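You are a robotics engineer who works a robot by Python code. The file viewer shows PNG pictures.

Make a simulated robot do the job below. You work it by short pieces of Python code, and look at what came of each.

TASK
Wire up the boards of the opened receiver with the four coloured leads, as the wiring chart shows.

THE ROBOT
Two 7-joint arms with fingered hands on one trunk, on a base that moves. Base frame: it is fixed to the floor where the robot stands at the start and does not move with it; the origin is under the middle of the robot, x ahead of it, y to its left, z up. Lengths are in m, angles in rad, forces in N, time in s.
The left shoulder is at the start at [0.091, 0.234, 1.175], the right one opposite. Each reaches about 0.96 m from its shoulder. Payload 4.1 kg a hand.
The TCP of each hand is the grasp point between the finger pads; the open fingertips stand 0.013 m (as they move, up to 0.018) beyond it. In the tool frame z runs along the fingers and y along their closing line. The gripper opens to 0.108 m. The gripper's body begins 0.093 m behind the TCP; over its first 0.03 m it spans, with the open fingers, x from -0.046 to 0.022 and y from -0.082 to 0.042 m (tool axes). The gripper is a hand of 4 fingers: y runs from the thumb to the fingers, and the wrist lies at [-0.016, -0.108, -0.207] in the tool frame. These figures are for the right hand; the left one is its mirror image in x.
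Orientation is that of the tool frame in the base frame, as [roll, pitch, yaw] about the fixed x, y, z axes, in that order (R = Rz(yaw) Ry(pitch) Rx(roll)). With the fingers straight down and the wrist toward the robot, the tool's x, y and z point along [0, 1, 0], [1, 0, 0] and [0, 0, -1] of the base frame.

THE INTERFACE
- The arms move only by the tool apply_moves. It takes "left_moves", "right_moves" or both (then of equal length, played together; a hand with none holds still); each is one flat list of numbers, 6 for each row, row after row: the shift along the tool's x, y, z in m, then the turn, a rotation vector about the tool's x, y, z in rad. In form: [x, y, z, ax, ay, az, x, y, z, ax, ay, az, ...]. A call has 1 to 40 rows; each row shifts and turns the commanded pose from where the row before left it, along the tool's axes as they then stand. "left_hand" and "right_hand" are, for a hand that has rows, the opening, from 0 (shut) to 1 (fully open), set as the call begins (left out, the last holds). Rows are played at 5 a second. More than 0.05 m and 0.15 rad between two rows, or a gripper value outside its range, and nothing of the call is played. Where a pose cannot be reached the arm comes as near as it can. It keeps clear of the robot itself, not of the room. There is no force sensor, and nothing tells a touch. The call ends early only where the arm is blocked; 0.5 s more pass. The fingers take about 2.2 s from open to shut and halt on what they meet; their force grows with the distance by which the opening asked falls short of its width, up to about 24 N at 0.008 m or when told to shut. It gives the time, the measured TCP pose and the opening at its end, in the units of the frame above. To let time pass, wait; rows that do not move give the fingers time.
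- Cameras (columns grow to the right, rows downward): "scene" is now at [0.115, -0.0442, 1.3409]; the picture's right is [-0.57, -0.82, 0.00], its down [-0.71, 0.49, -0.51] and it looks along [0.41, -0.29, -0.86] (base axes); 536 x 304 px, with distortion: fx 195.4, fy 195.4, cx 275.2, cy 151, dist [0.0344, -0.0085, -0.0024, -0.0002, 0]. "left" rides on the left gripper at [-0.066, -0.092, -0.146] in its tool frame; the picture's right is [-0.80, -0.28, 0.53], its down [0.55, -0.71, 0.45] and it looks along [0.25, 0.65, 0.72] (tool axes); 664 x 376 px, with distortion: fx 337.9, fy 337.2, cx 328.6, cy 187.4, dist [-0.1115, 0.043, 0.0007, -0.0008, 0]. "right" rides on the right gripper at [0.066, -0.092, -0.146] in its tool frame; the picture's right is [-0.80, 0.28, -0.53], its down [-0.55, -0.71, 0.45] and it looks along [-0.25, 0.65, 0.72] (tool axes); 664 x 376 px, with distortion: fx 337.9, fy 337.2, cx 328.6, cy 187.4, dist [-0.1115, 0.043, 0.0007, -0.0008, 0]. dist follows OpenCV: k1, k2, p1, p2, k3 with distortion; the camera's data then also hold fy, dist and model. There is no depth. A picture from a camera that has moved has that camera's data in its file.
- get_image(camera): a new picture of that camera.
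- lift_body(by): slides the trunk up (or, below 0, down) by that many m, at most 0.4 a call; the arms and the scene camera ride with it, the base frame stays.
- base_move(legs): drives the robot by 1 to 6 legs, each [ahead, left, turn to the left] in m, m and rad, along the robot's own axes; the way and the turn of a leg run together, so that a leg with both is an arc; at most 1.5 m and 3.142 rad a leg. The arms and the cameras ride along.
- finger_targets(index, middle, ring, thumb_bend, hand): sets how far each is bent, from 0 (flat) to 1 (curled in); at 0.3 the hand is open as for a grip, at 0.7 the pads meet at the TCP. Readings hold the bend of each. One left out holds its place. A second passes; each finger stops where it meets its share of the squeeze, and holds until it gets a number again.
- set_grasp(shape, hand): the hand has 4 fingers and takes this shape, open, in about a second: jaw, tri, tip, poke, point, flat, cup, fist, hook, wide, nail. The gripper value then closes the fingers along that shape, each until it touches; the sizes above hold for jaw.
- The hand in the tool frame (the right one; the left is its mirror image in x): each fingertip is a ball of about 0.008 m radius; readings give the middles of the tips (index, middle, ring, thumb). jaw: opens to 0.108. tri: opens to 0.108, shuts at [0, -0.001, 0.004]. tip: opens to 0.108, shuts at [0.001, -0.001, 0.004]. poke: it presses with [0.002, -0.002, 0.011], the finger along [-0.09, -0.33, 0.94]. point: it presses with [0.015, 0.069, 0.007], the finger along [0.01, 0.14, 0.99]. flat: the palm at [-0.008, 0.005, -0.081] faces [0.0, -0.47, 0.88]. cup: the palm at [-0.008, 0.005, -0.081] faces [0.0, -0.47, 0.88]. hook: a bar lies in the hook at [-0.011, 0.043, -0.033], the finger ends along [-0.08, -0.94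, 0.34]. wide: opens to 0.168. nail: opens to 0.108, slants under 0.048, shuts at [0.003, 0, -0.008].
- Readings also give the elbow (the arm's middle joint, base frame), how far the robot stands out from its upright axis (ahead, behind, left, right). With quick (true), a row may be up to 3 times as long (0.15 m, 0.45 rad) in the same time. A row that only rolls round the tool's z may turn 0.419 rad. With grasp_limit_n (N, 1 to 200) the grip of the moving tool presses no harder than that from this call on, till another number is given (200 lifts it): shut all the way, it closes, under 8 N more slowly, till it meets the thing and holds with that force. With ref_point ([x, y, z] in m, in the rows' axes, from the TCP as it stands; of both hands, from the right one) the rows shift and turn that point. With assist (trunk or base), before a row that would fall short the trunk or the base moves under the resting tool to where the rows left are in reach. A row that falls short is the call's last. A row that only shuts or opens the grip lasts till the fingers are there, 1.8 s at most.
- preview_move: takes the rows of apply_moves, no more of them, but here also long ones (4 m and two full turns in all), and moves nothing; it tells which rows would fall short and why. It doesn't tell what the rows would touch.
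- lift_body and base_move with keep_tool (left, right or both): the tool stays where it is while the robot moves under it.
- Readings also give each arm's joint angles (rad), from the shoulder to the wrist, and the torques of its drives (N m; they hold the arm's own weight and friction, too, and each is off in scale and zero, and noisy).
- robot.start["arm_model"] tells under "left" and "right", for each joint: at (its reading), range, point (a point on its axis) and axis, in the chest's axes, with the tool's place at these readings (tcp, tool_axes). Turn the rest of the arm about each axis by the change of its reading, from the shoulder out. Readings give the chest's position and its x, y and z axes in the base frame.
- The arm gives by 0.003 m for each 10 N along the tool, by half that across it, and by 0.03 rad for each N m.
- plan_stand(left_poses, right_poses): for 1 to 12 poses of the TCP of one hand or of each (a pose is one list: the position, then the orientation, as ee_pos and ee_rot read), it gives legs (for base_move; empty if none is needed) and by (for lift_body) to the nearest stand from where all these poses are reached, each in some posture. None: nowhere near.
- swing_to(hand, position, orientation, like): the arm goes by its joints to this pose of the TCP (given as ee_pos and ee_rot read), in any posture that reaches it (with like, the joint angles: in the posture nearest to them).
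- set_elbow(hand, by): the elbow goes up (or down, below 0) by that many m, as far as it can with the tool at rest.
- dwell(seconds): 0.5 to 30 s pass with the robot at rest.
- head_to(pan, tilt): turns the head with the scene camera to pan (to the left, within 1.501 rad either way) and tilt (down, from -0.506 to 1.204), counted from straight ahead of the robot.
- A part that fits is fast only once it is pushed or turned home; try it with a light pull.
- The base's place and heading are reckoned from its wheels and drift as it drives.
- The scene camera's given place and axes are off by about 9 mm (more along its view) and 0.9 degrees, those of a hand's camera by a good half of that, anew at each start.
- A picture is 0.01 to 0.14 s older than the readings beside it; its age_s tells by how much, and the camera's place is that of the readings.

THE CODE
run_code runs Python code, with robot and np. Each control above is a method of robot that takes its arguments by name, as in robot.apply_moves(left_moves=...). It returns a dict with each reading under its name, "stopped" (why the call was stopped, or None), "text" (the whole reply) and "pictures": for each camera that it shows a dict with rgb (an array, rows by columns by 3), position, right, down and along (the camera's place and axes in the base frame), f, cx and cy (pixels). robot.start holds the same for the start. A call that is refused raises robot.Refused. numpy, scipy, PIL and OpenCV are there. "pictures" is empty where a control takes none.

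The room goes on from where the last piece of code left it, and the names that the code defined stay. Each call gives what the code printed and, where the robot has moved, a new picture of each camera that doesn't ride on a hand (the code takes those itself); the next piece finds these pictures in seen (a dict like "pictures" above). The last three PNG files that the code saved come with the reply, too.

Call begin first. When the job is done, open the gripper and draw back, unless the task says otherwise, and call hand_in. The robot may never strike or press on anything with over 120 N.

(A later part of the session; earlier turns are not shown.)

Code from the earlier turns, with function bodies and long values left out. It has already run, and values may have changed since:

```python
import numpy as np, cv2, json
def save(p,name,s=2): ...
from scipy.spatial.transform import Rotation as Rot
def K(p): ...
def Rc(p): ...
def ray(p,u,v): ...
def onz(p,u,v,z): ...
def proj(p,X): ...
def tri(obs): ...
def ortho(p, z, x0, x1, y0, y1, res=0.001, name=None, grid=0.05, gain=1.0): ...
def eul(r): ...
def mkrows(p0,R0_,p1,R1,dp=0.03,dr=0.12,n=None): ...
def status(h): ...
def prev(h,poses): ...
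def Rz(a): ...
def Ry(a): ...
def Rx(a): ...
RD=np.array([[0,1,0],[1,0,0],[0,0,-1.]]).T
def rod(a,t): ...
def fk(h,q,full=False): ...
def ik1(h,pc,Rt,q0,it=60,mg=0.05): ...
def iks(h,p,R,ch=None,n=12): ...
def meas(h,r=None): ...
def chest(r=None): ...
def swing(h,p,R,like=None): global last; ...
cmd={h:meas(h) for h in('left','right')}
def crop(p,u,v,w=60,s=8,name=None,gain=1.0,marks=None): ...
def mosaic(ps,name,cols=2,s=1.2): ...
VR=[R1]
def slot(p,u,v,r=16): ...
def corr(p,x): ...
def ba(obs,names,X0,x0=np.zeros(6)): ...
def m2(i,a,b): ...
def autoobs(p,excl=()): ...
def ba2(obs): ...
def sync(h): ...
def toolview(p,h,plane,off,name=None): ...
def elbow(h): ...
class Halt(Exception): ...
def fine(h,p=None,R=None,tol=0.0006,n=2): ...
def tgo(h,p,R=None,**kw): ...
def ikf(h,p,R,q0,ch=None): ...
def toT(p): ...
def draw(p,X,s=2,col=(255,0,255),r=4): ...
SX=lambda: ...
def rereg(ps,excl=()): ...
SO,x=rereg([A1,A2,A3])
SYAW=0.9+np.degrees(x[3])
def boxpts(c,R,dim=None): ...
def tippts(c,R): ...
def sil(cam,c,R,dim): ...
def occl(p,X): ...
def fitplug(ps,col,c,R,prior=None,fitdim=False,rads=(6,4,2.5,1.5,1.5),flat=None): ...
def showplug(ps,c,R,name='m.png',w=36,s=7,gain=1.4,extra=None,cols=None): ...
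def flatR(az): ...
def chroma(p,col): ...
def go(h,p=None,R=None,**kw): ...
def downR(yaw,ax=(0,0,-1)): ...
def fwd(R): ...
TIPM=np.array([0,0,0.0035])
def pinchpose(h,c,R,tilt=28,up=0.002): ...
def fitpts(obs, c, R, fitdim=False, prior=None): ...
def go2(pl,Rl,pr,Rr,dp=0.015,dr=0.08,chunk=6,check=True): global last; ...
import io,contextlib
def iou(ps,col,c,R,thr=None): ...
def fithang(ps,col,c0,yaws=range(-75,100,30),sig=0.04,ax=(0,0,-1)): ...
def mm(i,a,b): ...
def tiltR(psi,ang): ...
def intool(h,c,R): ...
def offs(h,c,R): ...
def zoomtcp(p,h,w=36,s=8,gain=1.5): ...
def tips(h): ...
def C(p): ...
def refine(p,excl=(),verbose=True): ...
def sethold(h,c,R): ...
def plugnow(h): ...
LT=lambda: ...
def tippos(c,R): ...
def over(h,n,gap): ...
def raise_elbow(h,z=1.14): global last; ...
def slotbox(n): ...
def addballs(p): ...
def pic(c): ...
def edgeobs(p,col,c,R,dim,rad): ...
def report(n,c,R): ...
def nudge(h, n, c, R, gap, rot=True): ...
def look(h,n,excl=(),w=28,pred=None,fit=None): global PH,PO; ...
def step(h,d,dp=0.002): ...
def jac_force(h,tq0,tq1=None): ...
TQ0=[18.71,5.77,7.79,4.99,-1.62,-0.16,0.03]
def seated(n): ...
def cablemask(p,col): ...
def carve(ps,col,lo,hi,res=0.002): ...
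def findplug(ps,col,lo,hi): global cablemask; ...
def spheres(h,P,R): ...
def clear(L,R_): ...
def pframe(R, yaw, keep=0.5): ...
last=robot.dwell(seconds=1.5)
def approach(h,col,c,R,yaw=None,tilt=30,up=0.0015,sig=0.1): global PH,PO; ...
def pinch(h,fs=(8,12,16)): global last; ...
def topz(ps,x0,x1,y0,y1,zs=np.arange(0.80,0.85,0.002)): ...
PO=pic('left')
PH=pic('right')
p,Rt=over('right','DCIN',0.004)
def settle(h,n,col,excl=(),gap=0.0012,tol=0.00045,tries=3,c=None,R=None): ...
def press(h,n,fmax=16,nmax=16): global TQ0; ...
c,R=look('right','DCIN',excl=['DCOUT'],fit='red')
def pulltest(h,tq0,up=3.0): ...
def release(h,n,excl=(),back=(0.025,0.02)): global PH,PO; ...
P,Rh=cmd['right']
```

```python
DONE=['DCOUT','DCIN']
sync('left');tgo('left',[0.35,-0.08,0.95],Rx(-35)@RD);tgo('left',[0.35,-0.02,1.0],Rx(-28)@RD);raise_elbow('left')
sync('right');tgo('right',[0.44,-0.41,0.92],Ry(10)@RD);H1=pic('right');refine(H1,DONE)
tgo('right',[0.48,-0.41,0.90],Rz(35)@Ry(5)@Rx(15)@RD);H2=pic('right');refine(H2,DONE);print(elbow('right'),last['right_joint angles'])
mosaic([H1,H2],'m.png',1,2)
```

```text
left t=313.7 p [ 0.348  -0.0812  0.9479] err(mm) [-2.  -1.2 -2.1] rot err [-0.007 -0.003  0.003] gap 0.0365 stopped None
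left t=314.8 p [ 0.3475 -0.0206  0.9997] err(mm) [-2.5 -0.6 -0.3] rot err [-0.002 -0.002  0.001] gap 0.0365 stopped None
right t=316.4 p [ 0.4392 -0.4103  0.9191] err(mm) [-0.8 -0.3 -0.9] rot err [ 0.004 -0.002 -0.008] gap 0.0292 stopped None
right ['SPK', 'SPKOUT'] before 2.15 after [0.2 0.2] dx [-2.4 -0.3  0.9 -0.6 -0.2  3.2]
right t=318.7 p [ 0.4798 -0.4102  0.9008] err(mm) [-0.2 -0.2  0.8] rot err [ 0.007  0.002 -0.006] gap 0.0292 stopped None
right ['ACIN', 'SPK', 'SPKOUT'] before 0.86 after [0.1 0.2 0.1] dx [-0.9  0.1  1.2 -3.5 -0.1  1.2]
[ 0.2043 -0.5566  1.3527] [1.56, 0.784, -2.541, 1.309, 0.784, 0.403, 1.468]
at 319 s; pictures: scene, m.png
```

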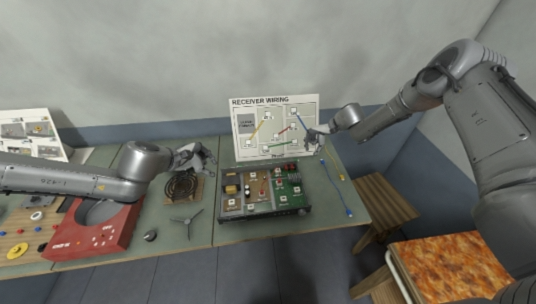

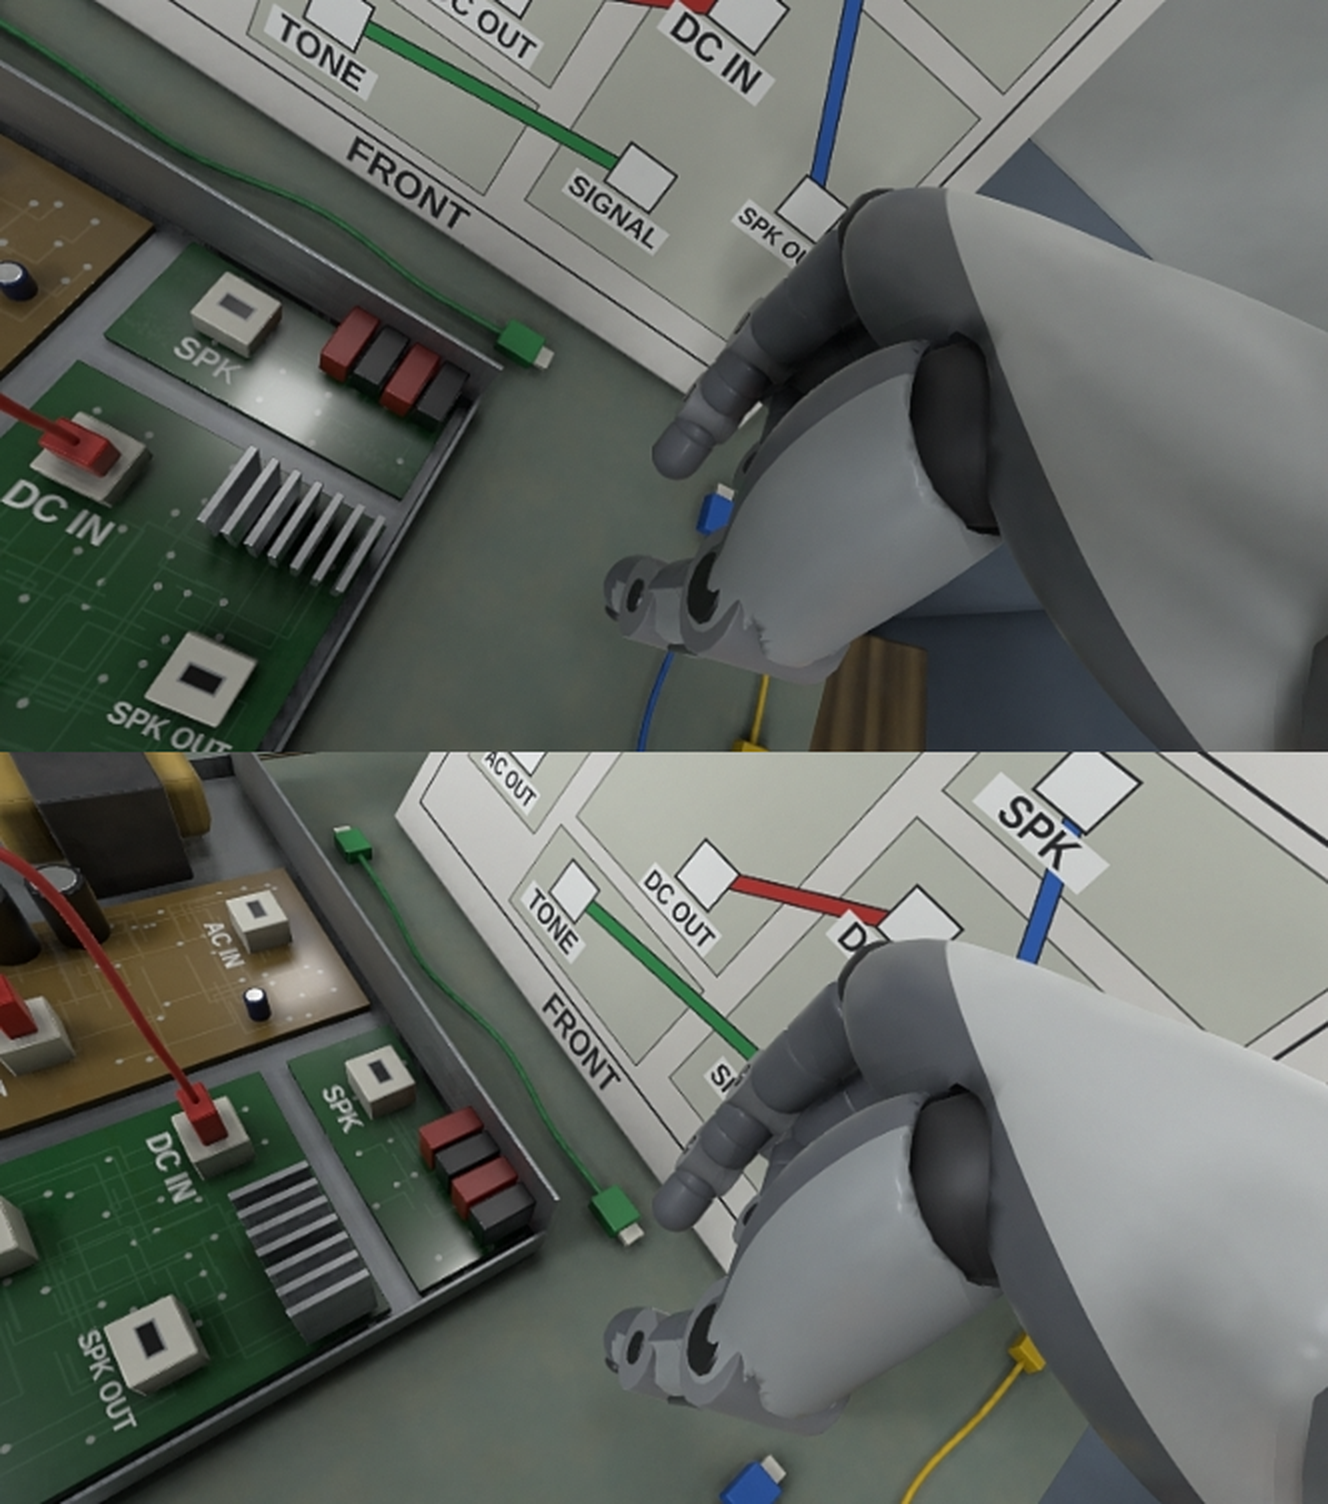

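```python
def t2(a,b): return tri([(C(H1),a[0]/2-.25,a[1]/2-.25),(C(H2),b[0]/2-.25,(b[1]-752)/2-.25)])
print('wall corner',t2((502,369),(558,1198)))
print('plug',t2((521,343),(614,1211)))
ch=[t2((334,52-0),(573,922))[0] if False else None]
for n,a,b in[('tone board corner',(486,195),(638,1065)),('power board corner',(551,87),(716,975)),('tone top corner',(538,104),(703,991)),('TONE sq right',(373,10),(599,890))]:print(n,t2(a,b))
print('chart bottom',onz(C(H2),397/2,(817-752)/2,0.780),onz(C(H2),660/2,(1168-752)/2,0.780),onz(C(H1),690/2,393/2,0.780))
print('SPK sq',tri([(C(VR[0]),1157/2,14/2),(C(H2),1140/2,(783-752)/2)]),tri([(C(VR[0]),1189/2,59/2),(C(H2),1140/2,(783-752)/2)]),tri([(C(VR[0]),1142/2,96/2),(C(H2),1088/2,(834-752)/2)]))
c0=t2((521,343),(614,1211))[0];c0[2]=0.785
cg,Rg=fitplug([H1,H2],'green',c0,flatR(-90),flat=0,rads=(3,2,1.5));showplug([H1,H2],cg,Rg,w=22,s=7)
```

```text
wall corner (array([ 0.4907, -0.3568,  0.8308]), [0.0004, 0.0004])
plug (array([ 0.5271, -0.3607,  0.7876]), [0.0002, 0.0002])
tone board corner (array([ 0.5704, -0.3089,  0.8109]), [0.0001, 0.0001])
power board corner (array([ 0.598 , -0.3085,  0.8634]), [0.0002, 0.0002])
tone top corner (array([ 0.5963, -0.3072,  0.8522]), [0.0003, 0.0003])
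TONE sq right (array([ 0.5906, -0.2293,  0.847 ]), [0.0006, 0.0006])
chart bottom [ 0.56   -0.0633  0.78  ] [ 0.5643 -0.3514  0.78  ] [ 0.562  -0.4527  0.78  ]
SPK sq (array([ 0.7108, -0.3666,  0.9852]), [0.0028, 0.0028]) (array([ 0.6766, -0.375 ,  0.9971]), [0.0007, 0.0007]) (array([ 0.6665, -0.3758,  0.979 ]), [0.0008, 0.0008])
fit n [55, 55] med res px 0.31 c [ 0.5276 -0.3602  0.7863] axis [ 0.054  -0.9985 -0.0004] width [0.9985 0.054  0.0006]
at 319 s; pictures: m.png
```

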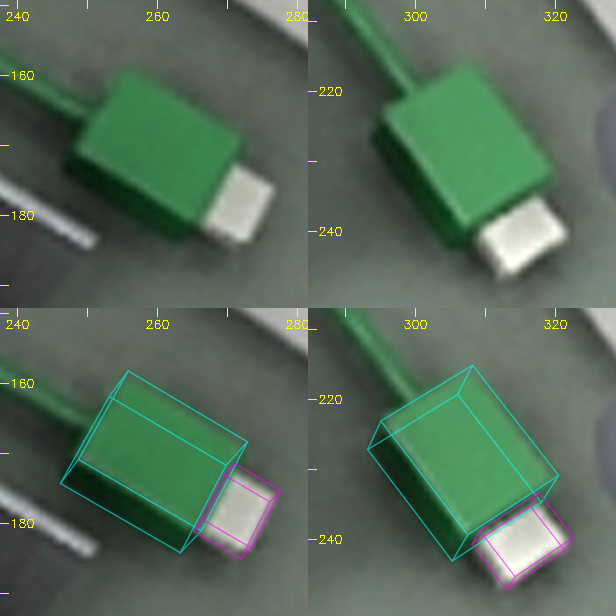

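```python
def envclear(h,P,R,gap=0.024):
    c,r=spheres(h,P,R);out={}
    n=np.array([-1,0,0.51]);n/=np.linalg.norm(n)
    d=(c-[0.556,0,0.78])@n-r;d[(c[:,1]<-0.47-r)|(c[:,1]>-0.06+r)|(c[:,2]>1.085+r)]=1;out['chart']=d
    for k,(lo,hi) in dict(back=((0.483,-0.358,0.78),(0.491,-0.005,0.831)),front=((0.245,-0.36,0.78),(0.258,-0.005,0.831)),side=((0.25,-0.358,0.78),(0.49,-0.35,0.805)),sink=((0.39,-0.347,0.78),(0.422,-0.297,0.831)),term=((0.455,-0.345,0.78),(0.485,-0.29,0.82)),trafo=((0.385,-0.088,0.78),(0.44,-0.012,0.84)),caps=((0.34,-0.129,0.78),(0.388,-0.109,0.823)),wall=((0.775,-1,0),(1,1,2))).items():
        out[k]=np.linalg.norm(c-np.clip(c,lo,hi),axis=1)-r
    return {k:(round(float(v.min()),3),int(v.argmin())) for k,v in out.items() if v.min()<0.03}
def ballpose(c,R,z): return np.array([c[0],c[1],z])-R@TIPM
for yw,tl in[(3,35),(15,35),(15,25),(25,30)]:
    Rt=Rz(yw)@Rx(tl)@RD;p=ballpose(cg+[-0.001,0,0],Rt,0.790);print(yw,tl,envclear('right',p,Rt),ikf('right',p,Rt,last['right_joint angles']))
Rt=Rz(15)@Rx(32)@RD;p=ballpose(cg+[-0.001,0,0],Rt,0.790)
sync('right');tgo('right',p+[-0.004,-0.035,0.05],Rt,grip=0.24,dp=0.02);fine('right',n=1)
go('right',p+[-0.001,-0.006,0.016],Rt,dp=0.008);tips('right')
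H3=pic('right');refine(H3,DONE);c2,R2=fitplug([H2,H3],'green',cg,Rg,flat=0,rads=(3,2,1.5));print(offs('right',c2,R2));save(H3,'m.png')
```

```text
3 35 {'chart': (0.001, 6), 'back': (0.005, 10), 'side': (0.006, 10), 'term': (0.018, 1)} (0.0001, 0.69, array([ 1.04,  0.67, -1.88,  0.99,  0.97,  0.19,  1.48]), array([ 0.17, -0.56,  1.17]))
15 35 {'chart': (-0.007, 6), 'back': (0.009, 1), 'side': (0.01, 1), 'term': (0.021, 1)} (0.0002, 0.49, array([ 1.01,  0.53, -2.03,  0.53,  0.49,  0.62,  1.96]), array([ 0.17, -0.52,  1.14]))
15 25 {'chart': (-0.003, 6), 'back': (0.009, 1), 'side': (0.01, 1), 'term': (0.021, 1)} (0.0002, 0.46, array([ 1.13,  0.62, -2.1 ,  0.87,  0.67,  0.3 ,  1.71]), array([ 0.19, -0.54,  1.19]))
25 30 {'chart': (-0.01, 6), 'back': (0.012, 1), 'side': (0.013, 1), 'term': (0.025, 1)} (0.0496, 0.05, array([ 1.07,  0.39, -2.52,  0.33,  0.99,  0.85,  1.87]), array([ 0.18, -0.47,  1.13]))
right t=320.2 p [ 0.5233 -0.3983  0.8409] err(mm) [ 0.3 -1.4 -2.1] rot err [-0.006 -0.     0.004] gap 0.0233 stopped None
right t=320.7 p [ 0.5227 -0.3976  0.8431] err(mm) [-0.3 -0.6  0.1] rot err [ 0.002 -0.003 -0.002] gap 0.0233 stopped None
right t=322.9 p [ 0.5276 -0.3677  0.8109] err(mm) [1.5 0.2 1.9] rot err [ 0.002 -0.003 -0.002] gap 0.0233 stopped None
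right tips [0.     0.0205 0.0051] [-0.0018 -0.0209  0.0031] dist 0.0415 gap 0.0233
right ['SPK'] before 3.29 after [0.1] dx [-0.8  0.9 -0.7 -2.3 -3.4 -0.9]
fit n [55, 38] med res px 0.34 c [ 0.5278 -0.3601  0.7867] axis [ 0.0578 -0.9983 -0.0001] width [0.9983 0.0578 0.0003]
[-1.158  20.2692  6.2232]
at 323 s; pictures: scene, m.png
```

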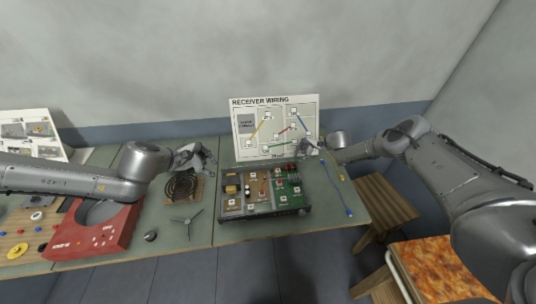

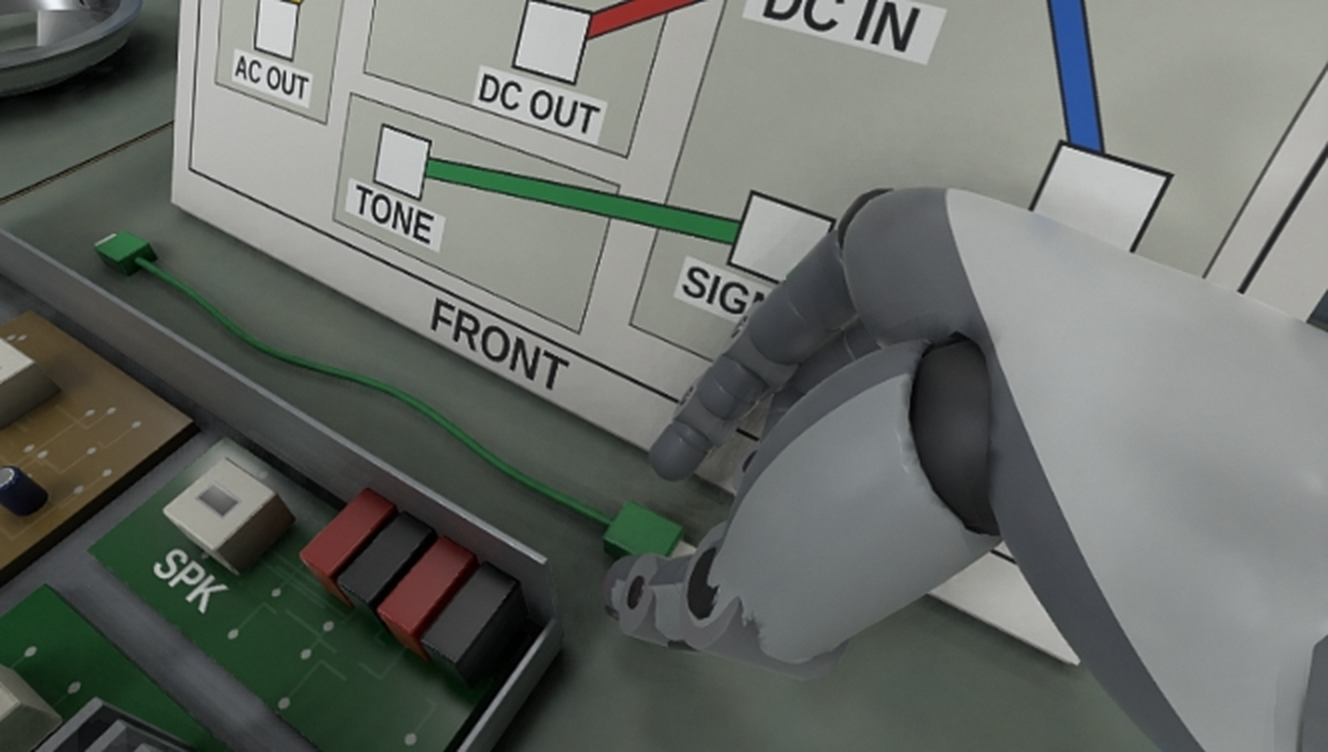

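```python
for yw,tl in[(0,28),(3,28),(3,22),(0,35),(-3,35)]:
    Rt=Rz(yw)@Rx(tl)@RD;p=ballpose(cg+[-0.002,-0.001,0],Rt,0.790);print(yw,tl,envclear('right',p,Rt))
Rt=Rz(1)@Rx(28)@RD;p=ballpose(cg+[-0.002,-0.001,0],Rt,0.790)
sync('right');go('right',p+[0,-0.006,0.02],Rt,dr=0.06);fine('right',n=1)
go('right',p+[0,-0.001,0.006],Rt,dp=0.004);TQ0=list(last['right_joint torques'])
for k in range(5):
    go('right',cmd['right'][0]+[0,0.0002,-0.0018],quiet=True);F=jac_force('right',TQ0);print(meas('right')[0],np.round((meas('right')[0]-cmd['right'][0])*1000,1),np.round(F,1))
    if F[2]>4:break
H4=pic('right');save(H4,'m.png');tips('right')
```

```text
0 28 {'chart': (0.004, 2), 'back': (0.002, 10), 'side': (0.003, 10), 'term': (0.016, 10)}
3 28 {'chart': (0.004, 2), 'back': (0.004, 10), 'side': (0.005, 10), 'term': (0.018, 10)}
3 22 {'chart': (0.005, 2), 'back': (0.002, 10), 'side': (0.003, 10), 'term': (0.016, 10)}
0 35 {'chart': (0.004, 2), 'back': (0.004, 10), 'side': (0.005, 10), 'term': (0.017, 1)}
-3 35 {'chart': (0.004, 2), 'back': (0.003, 10), 'side': (0.003, 10), 'term': (0.016, 10)}
right t=324.4 p [ 0.5249 -0.3686  0.8143] err(mm) [-0.7  0.2  1.2] rot err [-0.002  0.002  0.003] gap 0.0233 stopped None
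right t=325.0 p [ 0.5246 -0.3696  0.8127] err(mm) [-1.1 -0.8 -0.4] rot err [0.    0.001 0.004] gap 0.0233 stopped None
right t=326.3 p [ 0.5261 -0.3644  0.7973] err(mm) [ 0.5 -0.6 -1.8] rot err [0.    0.001 0.004] gap 0.0233 stopped None
[ 0.5268 -0.3634  0.7964] [ 1.2  0.2 -0.9] [ 1.5  0.5 -0.8]
[ 0.5257 -0.3636  0.7935] [ 0.  -0.2 -2. ] [ 3.2  1.4 -2.3]
[ 0.5256 -0.3634  0.7932] [ 0.  -0.2 -0.5] [ 1.8 -0.3  2.3]
[ 0.5255 -0.3634  0.7931] [-0.1 -0.4  1.2] [-4.4 -4.  10.9]
right tips [0.     0.0205 0.0051] [-0.0018 -0.0209  0.0031] dist 0.0415 gap 0.0241
at 329 s; pictures: scene, m.png
```

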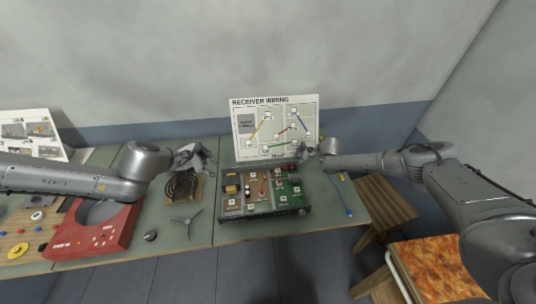

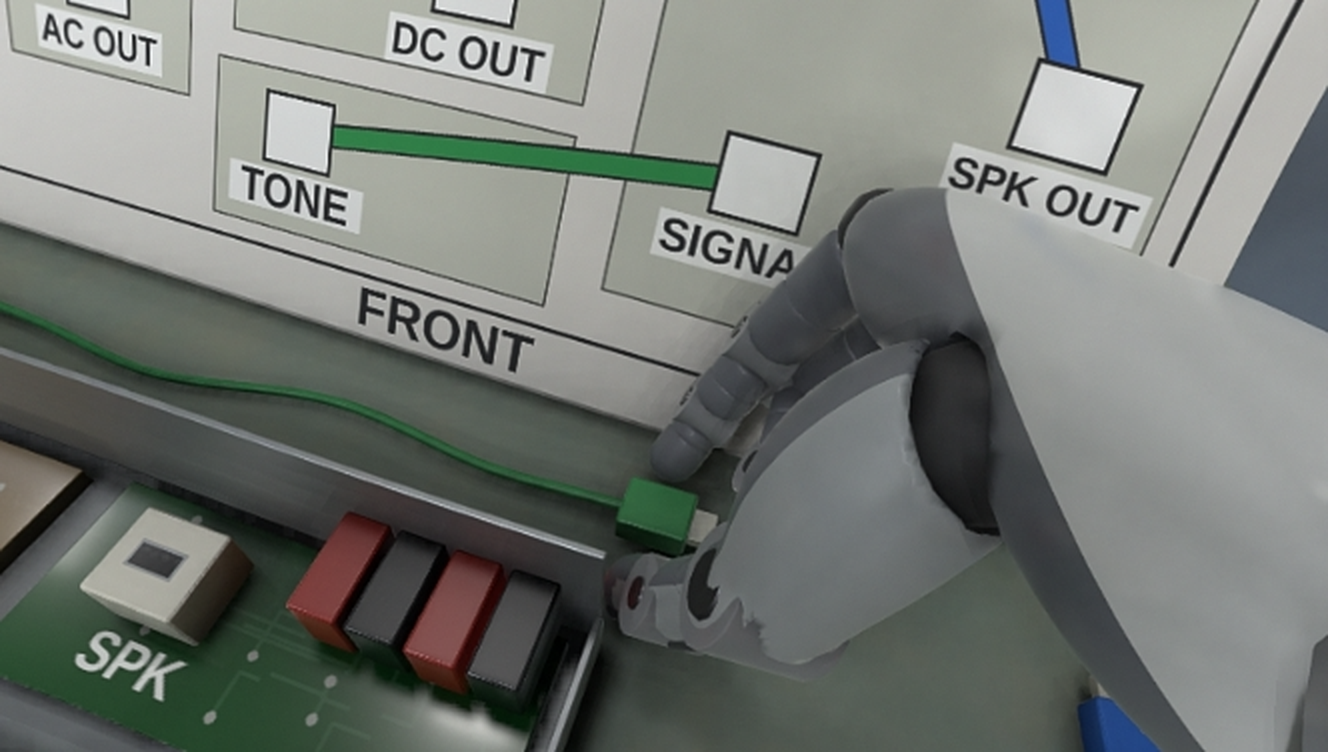

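```python
go('right',cmd['right'][0]+[0.0005,0,0.002],quiet=True)
go('right',grip=0.19,grasp_limit_n=4,quiet=True);tips('right')
go('right',grip=0.0,grasp_limit_n=4,quiet=True);last=robot.dwell(seconds=0.8);tips('right')
go('right',grip=0.0,grasp_limit_n=7,quiet=True);last=robot.dwell(seconds=0.5);tips('right')
H5=pic('right')
go('right',cmd['right'][0]+[0,-0.01,0.014],dp=0.005);tips('right')
H6=pic('right');mosaic([zoomtcp(H5,'right',34,7),zoomtcp(H6,'right',34,7)],'m.png',2,1)
```

```text
right tips [0.0004 0.0163 0.0041] [-0.0008 -0.0167  0.0031] dist 0.0330 gap 0.0202
right tips [0.0008 0.0135 0.0054] [ 0.0005 -0.015   0.0031] dist 0.0286 gap 0.0101
right tips [0.001  0.0118 0.0053] [-0.0005 -0.0144  0.0032] dist 0.0263 gap 0.0097
right t=334.6 p [ 0.5257 -0.3741  0.8052] err(mm) [-0.4 -1.1 -2.7] rot err [ 0.    -0.003 -0.006] gap 0.0076 stopped None
right tips [0.0012 0.0133 0.0052] [-0.0001 -0.0151  0.0043] dist 0.0284 gap 0.0076
at 335 s; pictures: scene, m.png
```

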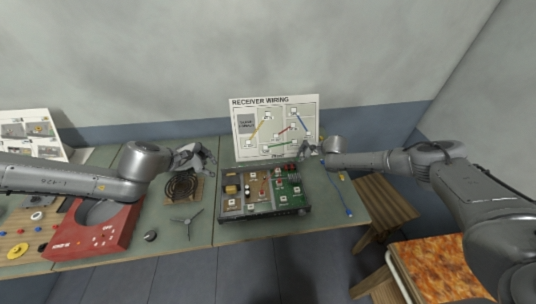

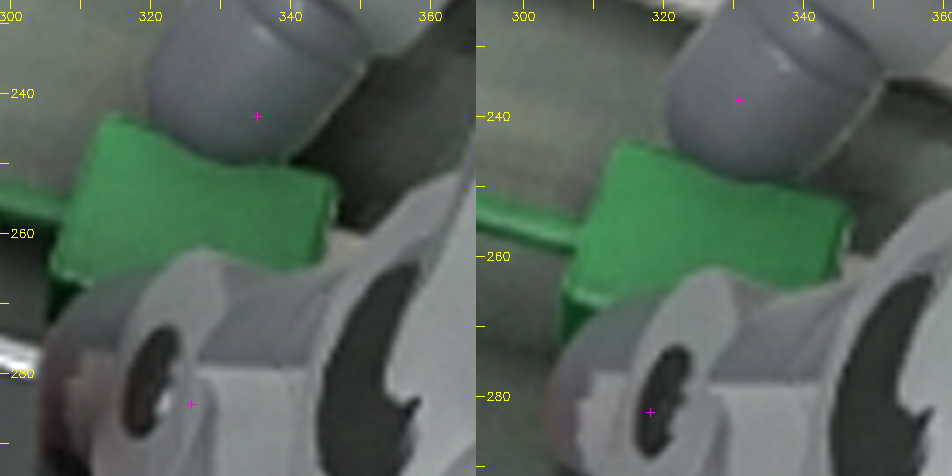

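```python
go('right',grip=0.0,grasp_limit_n=9,quiet=True);tips('right')
sync('right');tgo('right',[0.522,-0.37,0.87],Rx(25)@RD,dp=0.012)
tgo('right',[0.52,-0.30,0.96],Rx(15)@RD,dp=0.012);tips('right')
if elbow('right')[2]>1.35: last=robot.set_elbow(hand='right',by=-0.08)
tgo('right',[0.52,-0.21,1.06],Rx(10)@RD,dp=0.012);tips('right');print(elbow('right'),last['right_joint angles'])
mosaic([pic('left'),pic('right')],'m.png')
```

```text
right tips [0.0012 0.0133 0.0052] [-0.0001 -0.0151  0.0043] dist 0.0284 gap 0.0072
right t=337.6 p [ 0.5223 -0.3696  0.8701] err(mm) [0.3 0.4 0.1] rot err [0.003 0.001 0.008] gap 0.0101 stopped None
right t=340.6 p [ 0.5215 -0.2994  0.9623] err(mm) [1.5 0.6 2.3] rot err [0.003 0.003 0.005] gap 0.0101 stopped None
right tips [0.0002 0.0126 0.0055] [ 0.0004 -0.0148  0.0037] dist 0.0275 gap 0.0101
right t=344.9 p [ 0.5204 -0.2089  1.0596] err(mm) [ 0.4  1.1 -0.4] rot err [-0.002  0.002  0.003] gap 0.0102 stopped None
right tips [0.0002 0.0126 0.0055] [ 0.     -0.0144  0.0026] dist 0.0272 gap 0.0102
[ 0.2157 -0.5347  1.3372] [1.463, 0.738, -1.595, 1.66, 0.881, -0.942, 1.6]
at 345 s; pictures: scene, m.png
```

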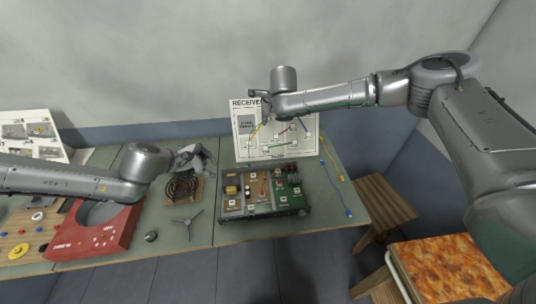

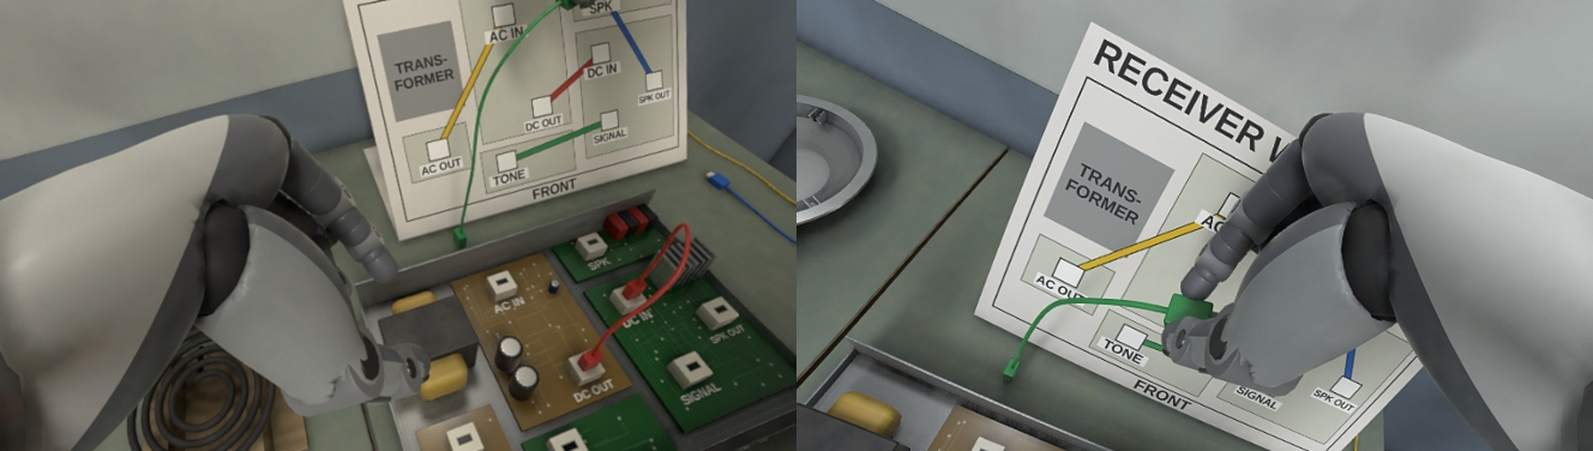

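```python
tgo('left',[0.33,0.02,0.96],Rz(-30)@Rx(-28)@RD)
tgo('right',[0.50,-0.19,1.17],Rx(5)@RD,dp=0.015)
Rr=Rz(45)@RD;print(ikf('right',[0.37,-0.15,1.17],Rr,last['right_joint angles']),clear(meas('left'),(np.array([0.37,-0.15,1.17]),Rr)))
tgo('right',[0.37,-0.15,1.17],Rr,dp=0.01,dr=0.05);print(elbow('right'),last['right_joint angles']);tips('right')
last=robot.dwell(seconds=2.5)
PO=pic('right');PH=pic('left');mosaic([PH,PO],'m.png')
```

```text
left t=347.5 p [0.3288 0.0195 0.9576] err(mm) [-1.2 -0.5 -2.4] rot err [-0.003 -0.     0.004] gap 0.0365 stopped None
right t=350.2 p [ 0.5001 -0.1872  1.171 ] err(mm) [0.1 2.8 1. ] rot err [0.001 0.005 0.004] gap 0.0099 stopped None
(0.0, 0.44, array([ 1.59,  0.88, -1.45,  2.08,  1.15, -0.93,  0.94]), array([ 0.2 , -0.56,  1.41])) (0.19, (4, 0))
right t=355.0 p [ 0.3699 -0.1512  1.1724] err(mm) [-0.1 -1.2  2.4] rot err [0.001 0.002 0.004] gap 0.0097 stopped None
[ 0.1886 -0.564   1.4286] [1.658, 0.888, -1.529, 2.089, 1.152, -0.871, 0.979]
right tips [0.0008 0.012  0.0044] [-0.0005 -0.0152  0.0032] dist 0.0273 gap 0.0097
at 357 s; pictures: scene, m.png
```

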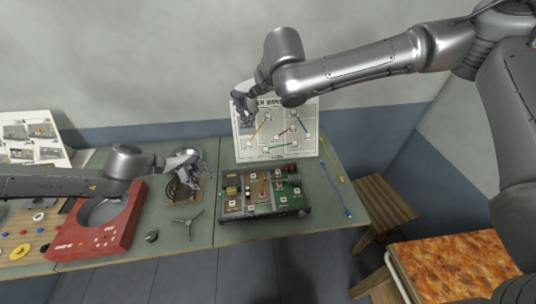

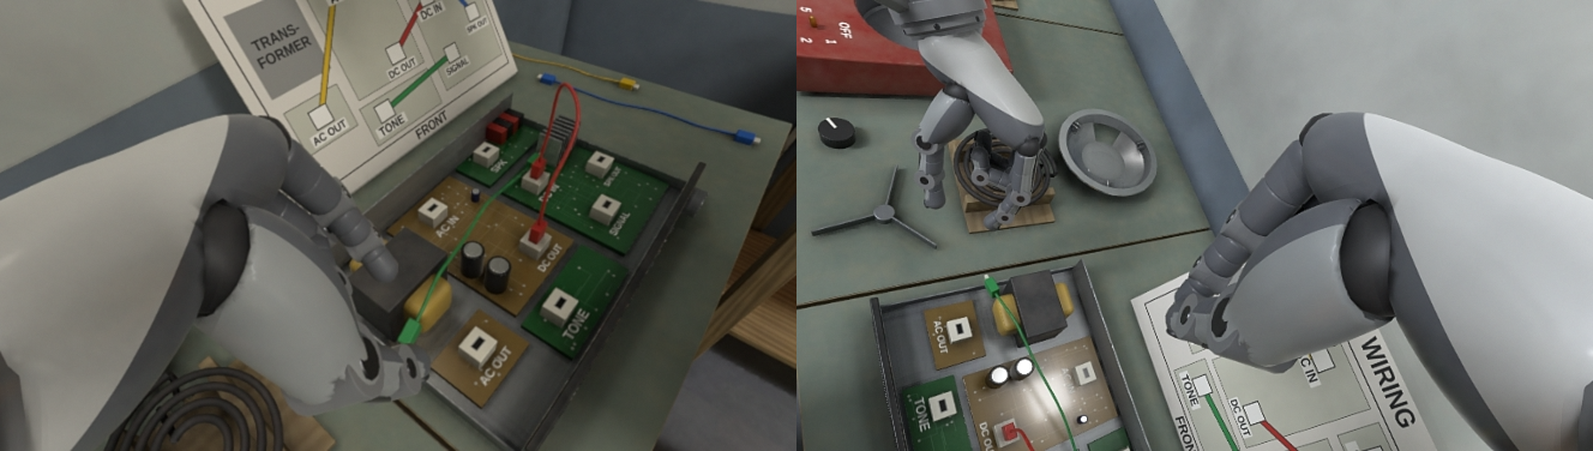

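```python
tips('right');go('right',grip=0.3,quiet=True)
tgo('right',[0.40,-0.33,1.0],Rz(25)@Ry(15)@RD);J1=pic('right');refine(J1,DONE)
tgo('left',[0.36,0.04,0.92],Rz(-10)@Ry(10)@Rx(-10)@RD);J2=pic('left');refine(J2,DONE)
mosaic([J1,J2],'m.png',1,2)
```

```text
right tips [0.0024 0.0051 0.004 ] [ 0.0013 -0.0055  0.003 ] dist 0.0107 gap 0.0
right t=361.5 p [ 0.4018 -0.331   1.0016] err(mm) [ 1.8 -1.   1.6] rot err [ 0.001 -0.004  0.006] gap 0.0338 stopped None
right ['ACOUT', 'ACIN', 'TONE', 'SIGNAL', 'SPK', 'SPKOUT'] before 1.11 after [0.1 0.2 0.1 0.  0.1 0.1] dx [ 0.   0.4  0.9 -3.4  0.7  3. ]
left t=362.9 p [0.3588 0.0392 0.9174] err(mm) [-1.2 -0.8 -2.6] rot err [-0.007  0.     0.   ] gap 0.0365 stopped None
left ['ACOUT', 'ACIN', 'TONE', 'SPK'] before 1.35 after [0.  0.2 0.2 0.1] dx [ 1.1 -1.4  1.9  0.8  1.2  0.4]
at 363 s; pictures: scene, m.png
```

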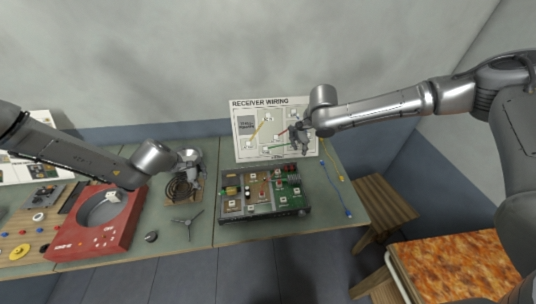

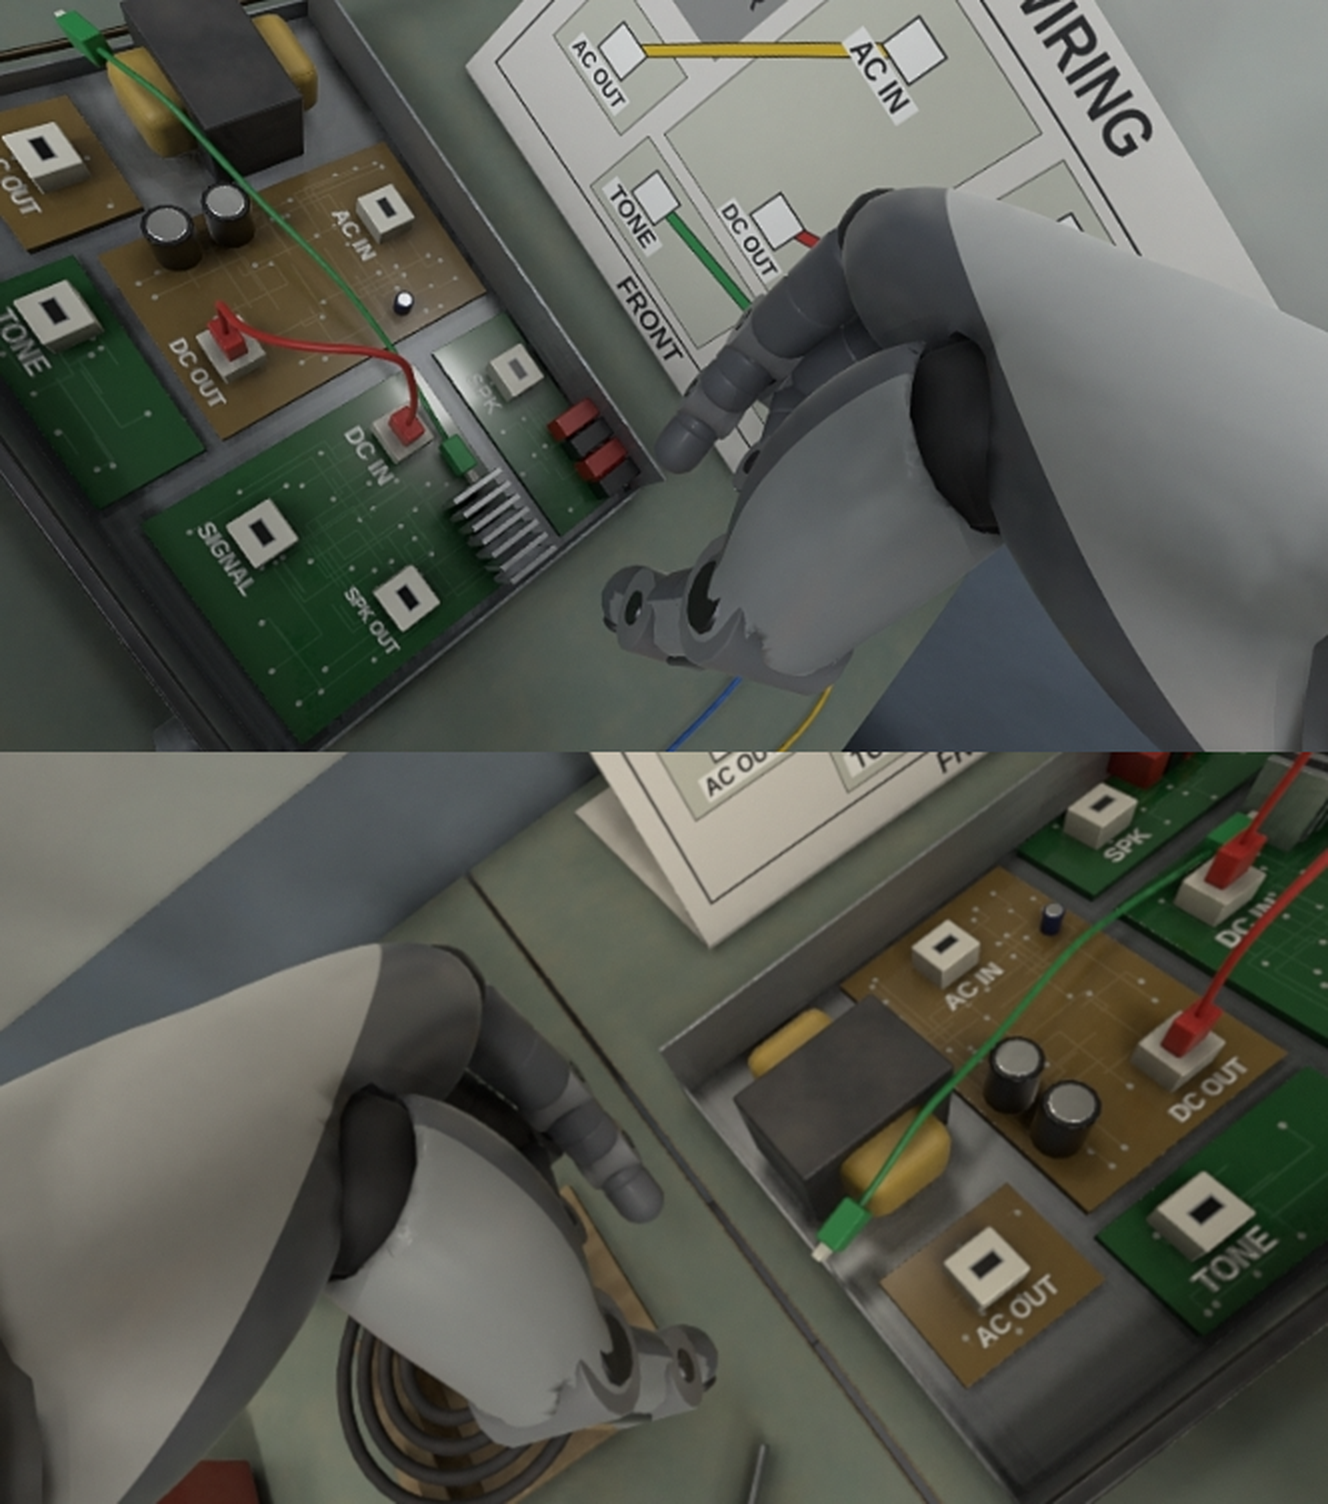

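```python
def t2(a,b): return tri([(C(J1),a[0]/2-.25,a[1]/2-.25),(C(J2),b[0]/2-.25,(b[1]-752)/2-.25)])
print('plug',t2((86,40),(842,1222)),'tip',t2((62,17),(822,1250)))
print('core near right top',t2((198,130),(955,1067)),'far right top',t2((305,115),(877,995)))
print('core near left top',onz(C(J2),803/2,(1177-752)/2,0.838),onz(C(J2),735/2,(1098-752)/2,0.838))
tgo('left',[0.355,0.015,0.875],Rz(5)@Rx(-15)@RD);J3=pic('left');refine(J3,DONE)
c0=t2((86,40),(842,1222))[0];a=t2((62,17),(822,1250))[0]-c0;a/=np.linalg.norm(a)
best=[]
for roll in(-30,-10,10,30):
    y=np.array([1.,0,0]);y-=a*(y@a);y/=np.linalg.norm(y);R=np.stack([np.cross(y,a),y,a],1)@Rz(roll)
    c,R=fitplug([J1,J2,J3],'green',c0,R,rads=(4,3,2,1.5,1.5));best.append((iou([J1,J2,J3],'green',c,R).mean(),c,R));print(best[-1][0])
_,c,R=max(best,key=lambda b:b[0]);print(R);showplug([J1,J2,J3],c,R,w=26,s=8)
```

```text
plug (array([ 0.3652, -0.0208,  0.8258]), [0.0009, 0.0009]) tip (array([ 0.3614, -0.0078,  0.8264]), [0.0003, 0.0003])
core near right top (array([ 0.3831, -0.0907,  0.8417]), [0.0009, 0.0009]) far right top (array([ 0.4337, -0.0945,  0.8328]), [0.0016, 0.0016])
core near left top [ 0.3857 -0.0185  0.838 ] [ 0.432  -0.0174  0.838 ]
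left t=364.4 p [0.3546 0.0139 0.8721] err(mm) [-0.4 -1.1 -2.9] rot err [-0.     0.001 -0.001] gap 0.0365 stopped None
left ['ACOUT', 'ACIN', 'TONE', 'SPK'] before 2.08 after [0.2 0.3 0.2 0.2] dx [ 1.3 -1.8  2.5 -1.7  0.2  1.4]
fit n [56, 57, 60] med res px 1.02 c [ 0.3654 -0.0202  0.8253] axis [-0.4039  0.9114  0.0787] width [-0.7726 -0.3859  0.5041]
0.7272536472468465
fit n [63, 45, 53] med res px 0.82 c [ 0.3649 -0.0203  0.8256] axis [-0.2871  0.9577 -0.0203] width [0.0078 0.0236 0.9997]
0.8284673447695218
fit n [63, 46, 53] med res px 0.77 c [ 0.365  -0.0203  0.8254] axis [-0.2922  0.9563 -0.011 ] width [0.0123 0.0152 0.9998]
0.8288826158026502
fit n [62, 46, 53] med res px 0.72 c [ 0.365  -0.0203  0.8253] axis [-0.2962  0.9551 -0.0117] width [0.0151 0.0169 0.9997]
0.8266371331856756
[[ 0.0123  0.9563 -0.2922]
 [ 0.0152  0.292   0.9563]
 [ 0.9998 -0.0162 -0.011 ]]
at 364 s; pictures: scene, m.png
```

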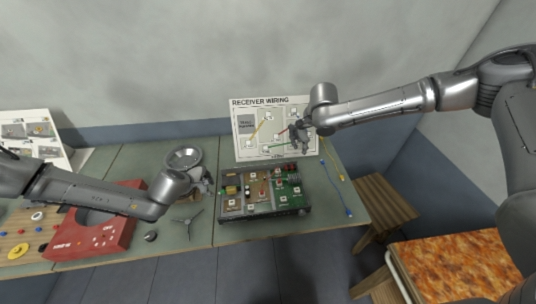

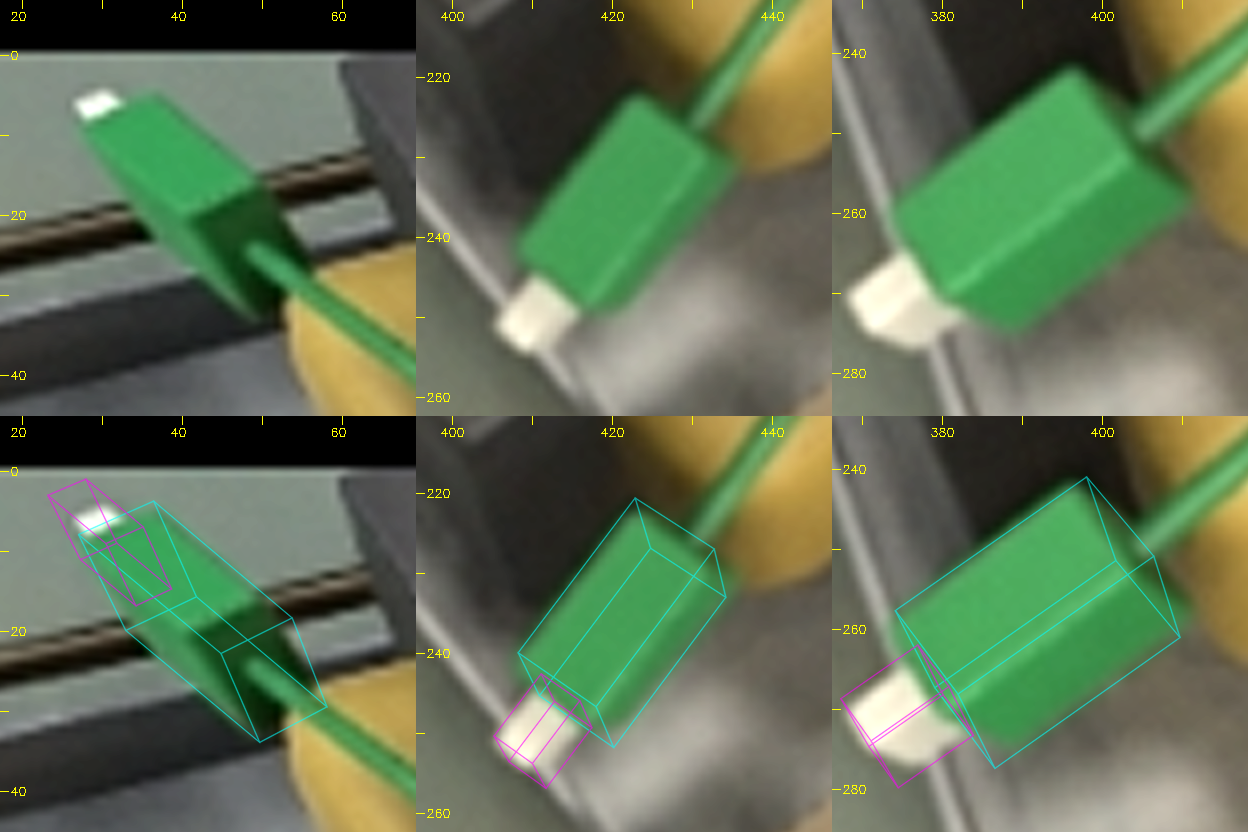

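```python
Rt=Rz(24)@Rx(-12)@RD;p=c+0.0015*R[:,2]-0.002*R[:,1]+[0,0,0.0005]-Rt@TIPM
sync('left');tgo('left',p+[0,0.004,0.03],Rt,grip=0.17,dp=0.015);fine('left',n=1);tips('left')
go('left',p+[0,0.002,0.012],Rt,dp=0.005);TQ0=list(last['left_joint torques'])
go('left',p,Rt,dp=0.003);print(jac_force('left',TQ0))
J4=pic('left');print(offs('left',c,R))
pinch('left',fs=(8,12))
J5=pic('left');mosaic([zoomtcp(J4,'left',40,6),zoomtcp(J5,'left',40,6)],'m.png',2,1)
```

```text
left t=365.5 p [ 0.3609 -0.0151  0.8602] err(mm) [-1.4 -0.3  0.8] rot err [-0.003  0.003  0.004] gap 0.0213 stopped None
left t=366.2 p [ 0.3648 -0.0152  0.8592] err(mm) [ 2.4 -0.4 -0.2] rot err [-0.001 -0.006 -0.007] gap 0.0174 stopped None
left tips [0.0011 0.0171 0.0038] [ 0.0003 -0.0171  0.0028] dist 0.0342 gap 0.0174
left t=367.2 p [ 0.3645 -0.0151  0.8434] err(mm) [2.1 1.7 2. ] rot err [-0.002 -0.007 -0.006] gap 0.0174 stopped None
left t=368.7 p [ 0.3637 -0.0175  0.831 ] err(mm) [1.3 1.3 1.6] rot err [ 0.    -0.007 -0.001] gap 0.0146 stopped None
[-4.5659  2.804   3.1509]
[ 1.6304 -0.6897  2.1853]
left tips [-0.0006  0.0146  0.0052] [-0.0003 -0.0155  0.003 ] dist 0.0302 gap 0.0132
left tips [-0.001   0.0118  0.0053] [-0.0005 -0.011   0.0029] dist 0.0229 gap 0.0033
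8 left tips [-0.0009  0.0111  0.0049] [-0.001  -0.0105  0.0024] dist 0.0217 gap 0.0033
12 left tips [-0.003   0.0108  0.0052] [-0.001  -0.0105  0.0024] dist 0.0216 gap 0.0029
at 373 s; pictures: scene, m.png
```

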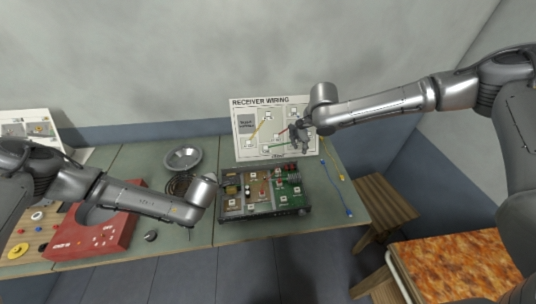

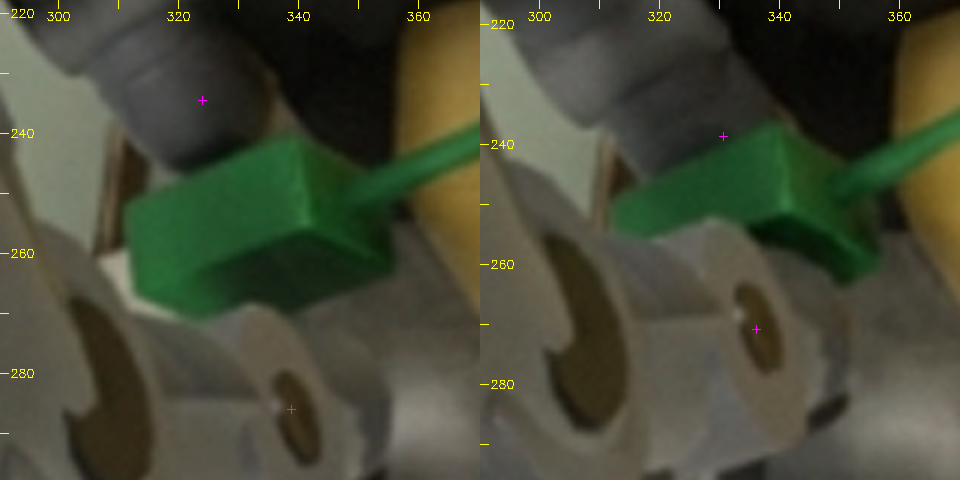

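```python
sync('right');tgo('right',[0.31,-0.42,0.96],Rx(30)@RD)
sync('left');tgo('left',[0.372,-0.03,0.89],Rz(15)@Rx(-12)@RD,dp=0.01)
tgo('left',[0.42,-0.09,0.98],Rz(5)@Rx(-10)@RD,dp=0.012);tips('left');J6=pic('right')
tgo('left',[0.44,-0.18,1.06],Rx(-5)@RD,dp=0.012);J7=pic('right')
tgo('left',[0.44,-0.20,1.19],RD,dp=0.012);tips('left');print(elbow('left'),last['left_joint angles'])
mosaic([J6,J7,pic('right'),pic('left')],'m.png')
```

```text
right t=375.8 p [ 0.3056 -0.4179  0.9618] err(mm) [-4.4  2.1  1.8] rot err [-0.004  0.005 -0.003] gap 0.0338 stopped None
left t=379.0 p [ 0.3731 -0.0346  0.8895] err(mm) [ 1.1 -4.6 -0.5] rot err [ 0.002 -0.002 -0.004] gap 0.0026 stopped None
left t=382.2 p [ 0.4203 -0.0973  0.9801] err(mm) [ 0.3 -7.3  0.1] rot err [ 0.005 -0.002 -0.007] gap 0.0029 stopped None
left tips [-0.0012  0.0096  0.0044] [-0.001  -0.0105  0.0024] dist 0.0202 gap 0.0029
left t=385.4 p [ 0.4407 -0.187   1.0593] err(mm) [ 0.7 -7.  -0.7] rot err [ 0.    -0.003 -0.005] gap 0.0033 stopped None
left t=388.6 p [ 0.4388 -0.2066  1.189 ] err(mm) [-1.2 -6.6 -1. ] rot err [ 0.003 -0.002 -0.004] gap 0.0038 stopped None
left tips [-0.0012  0.0096  0.0044] [-0.001  -0.0105  0.0024] dist 0.0202 gap 0.0038
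[0.1937 0.1059 1.5208] [2.025, 0.609, -1.876, 1.834, 1.25, -1.035, 1.789]
at 389 s; pictures: scene, m.png
```

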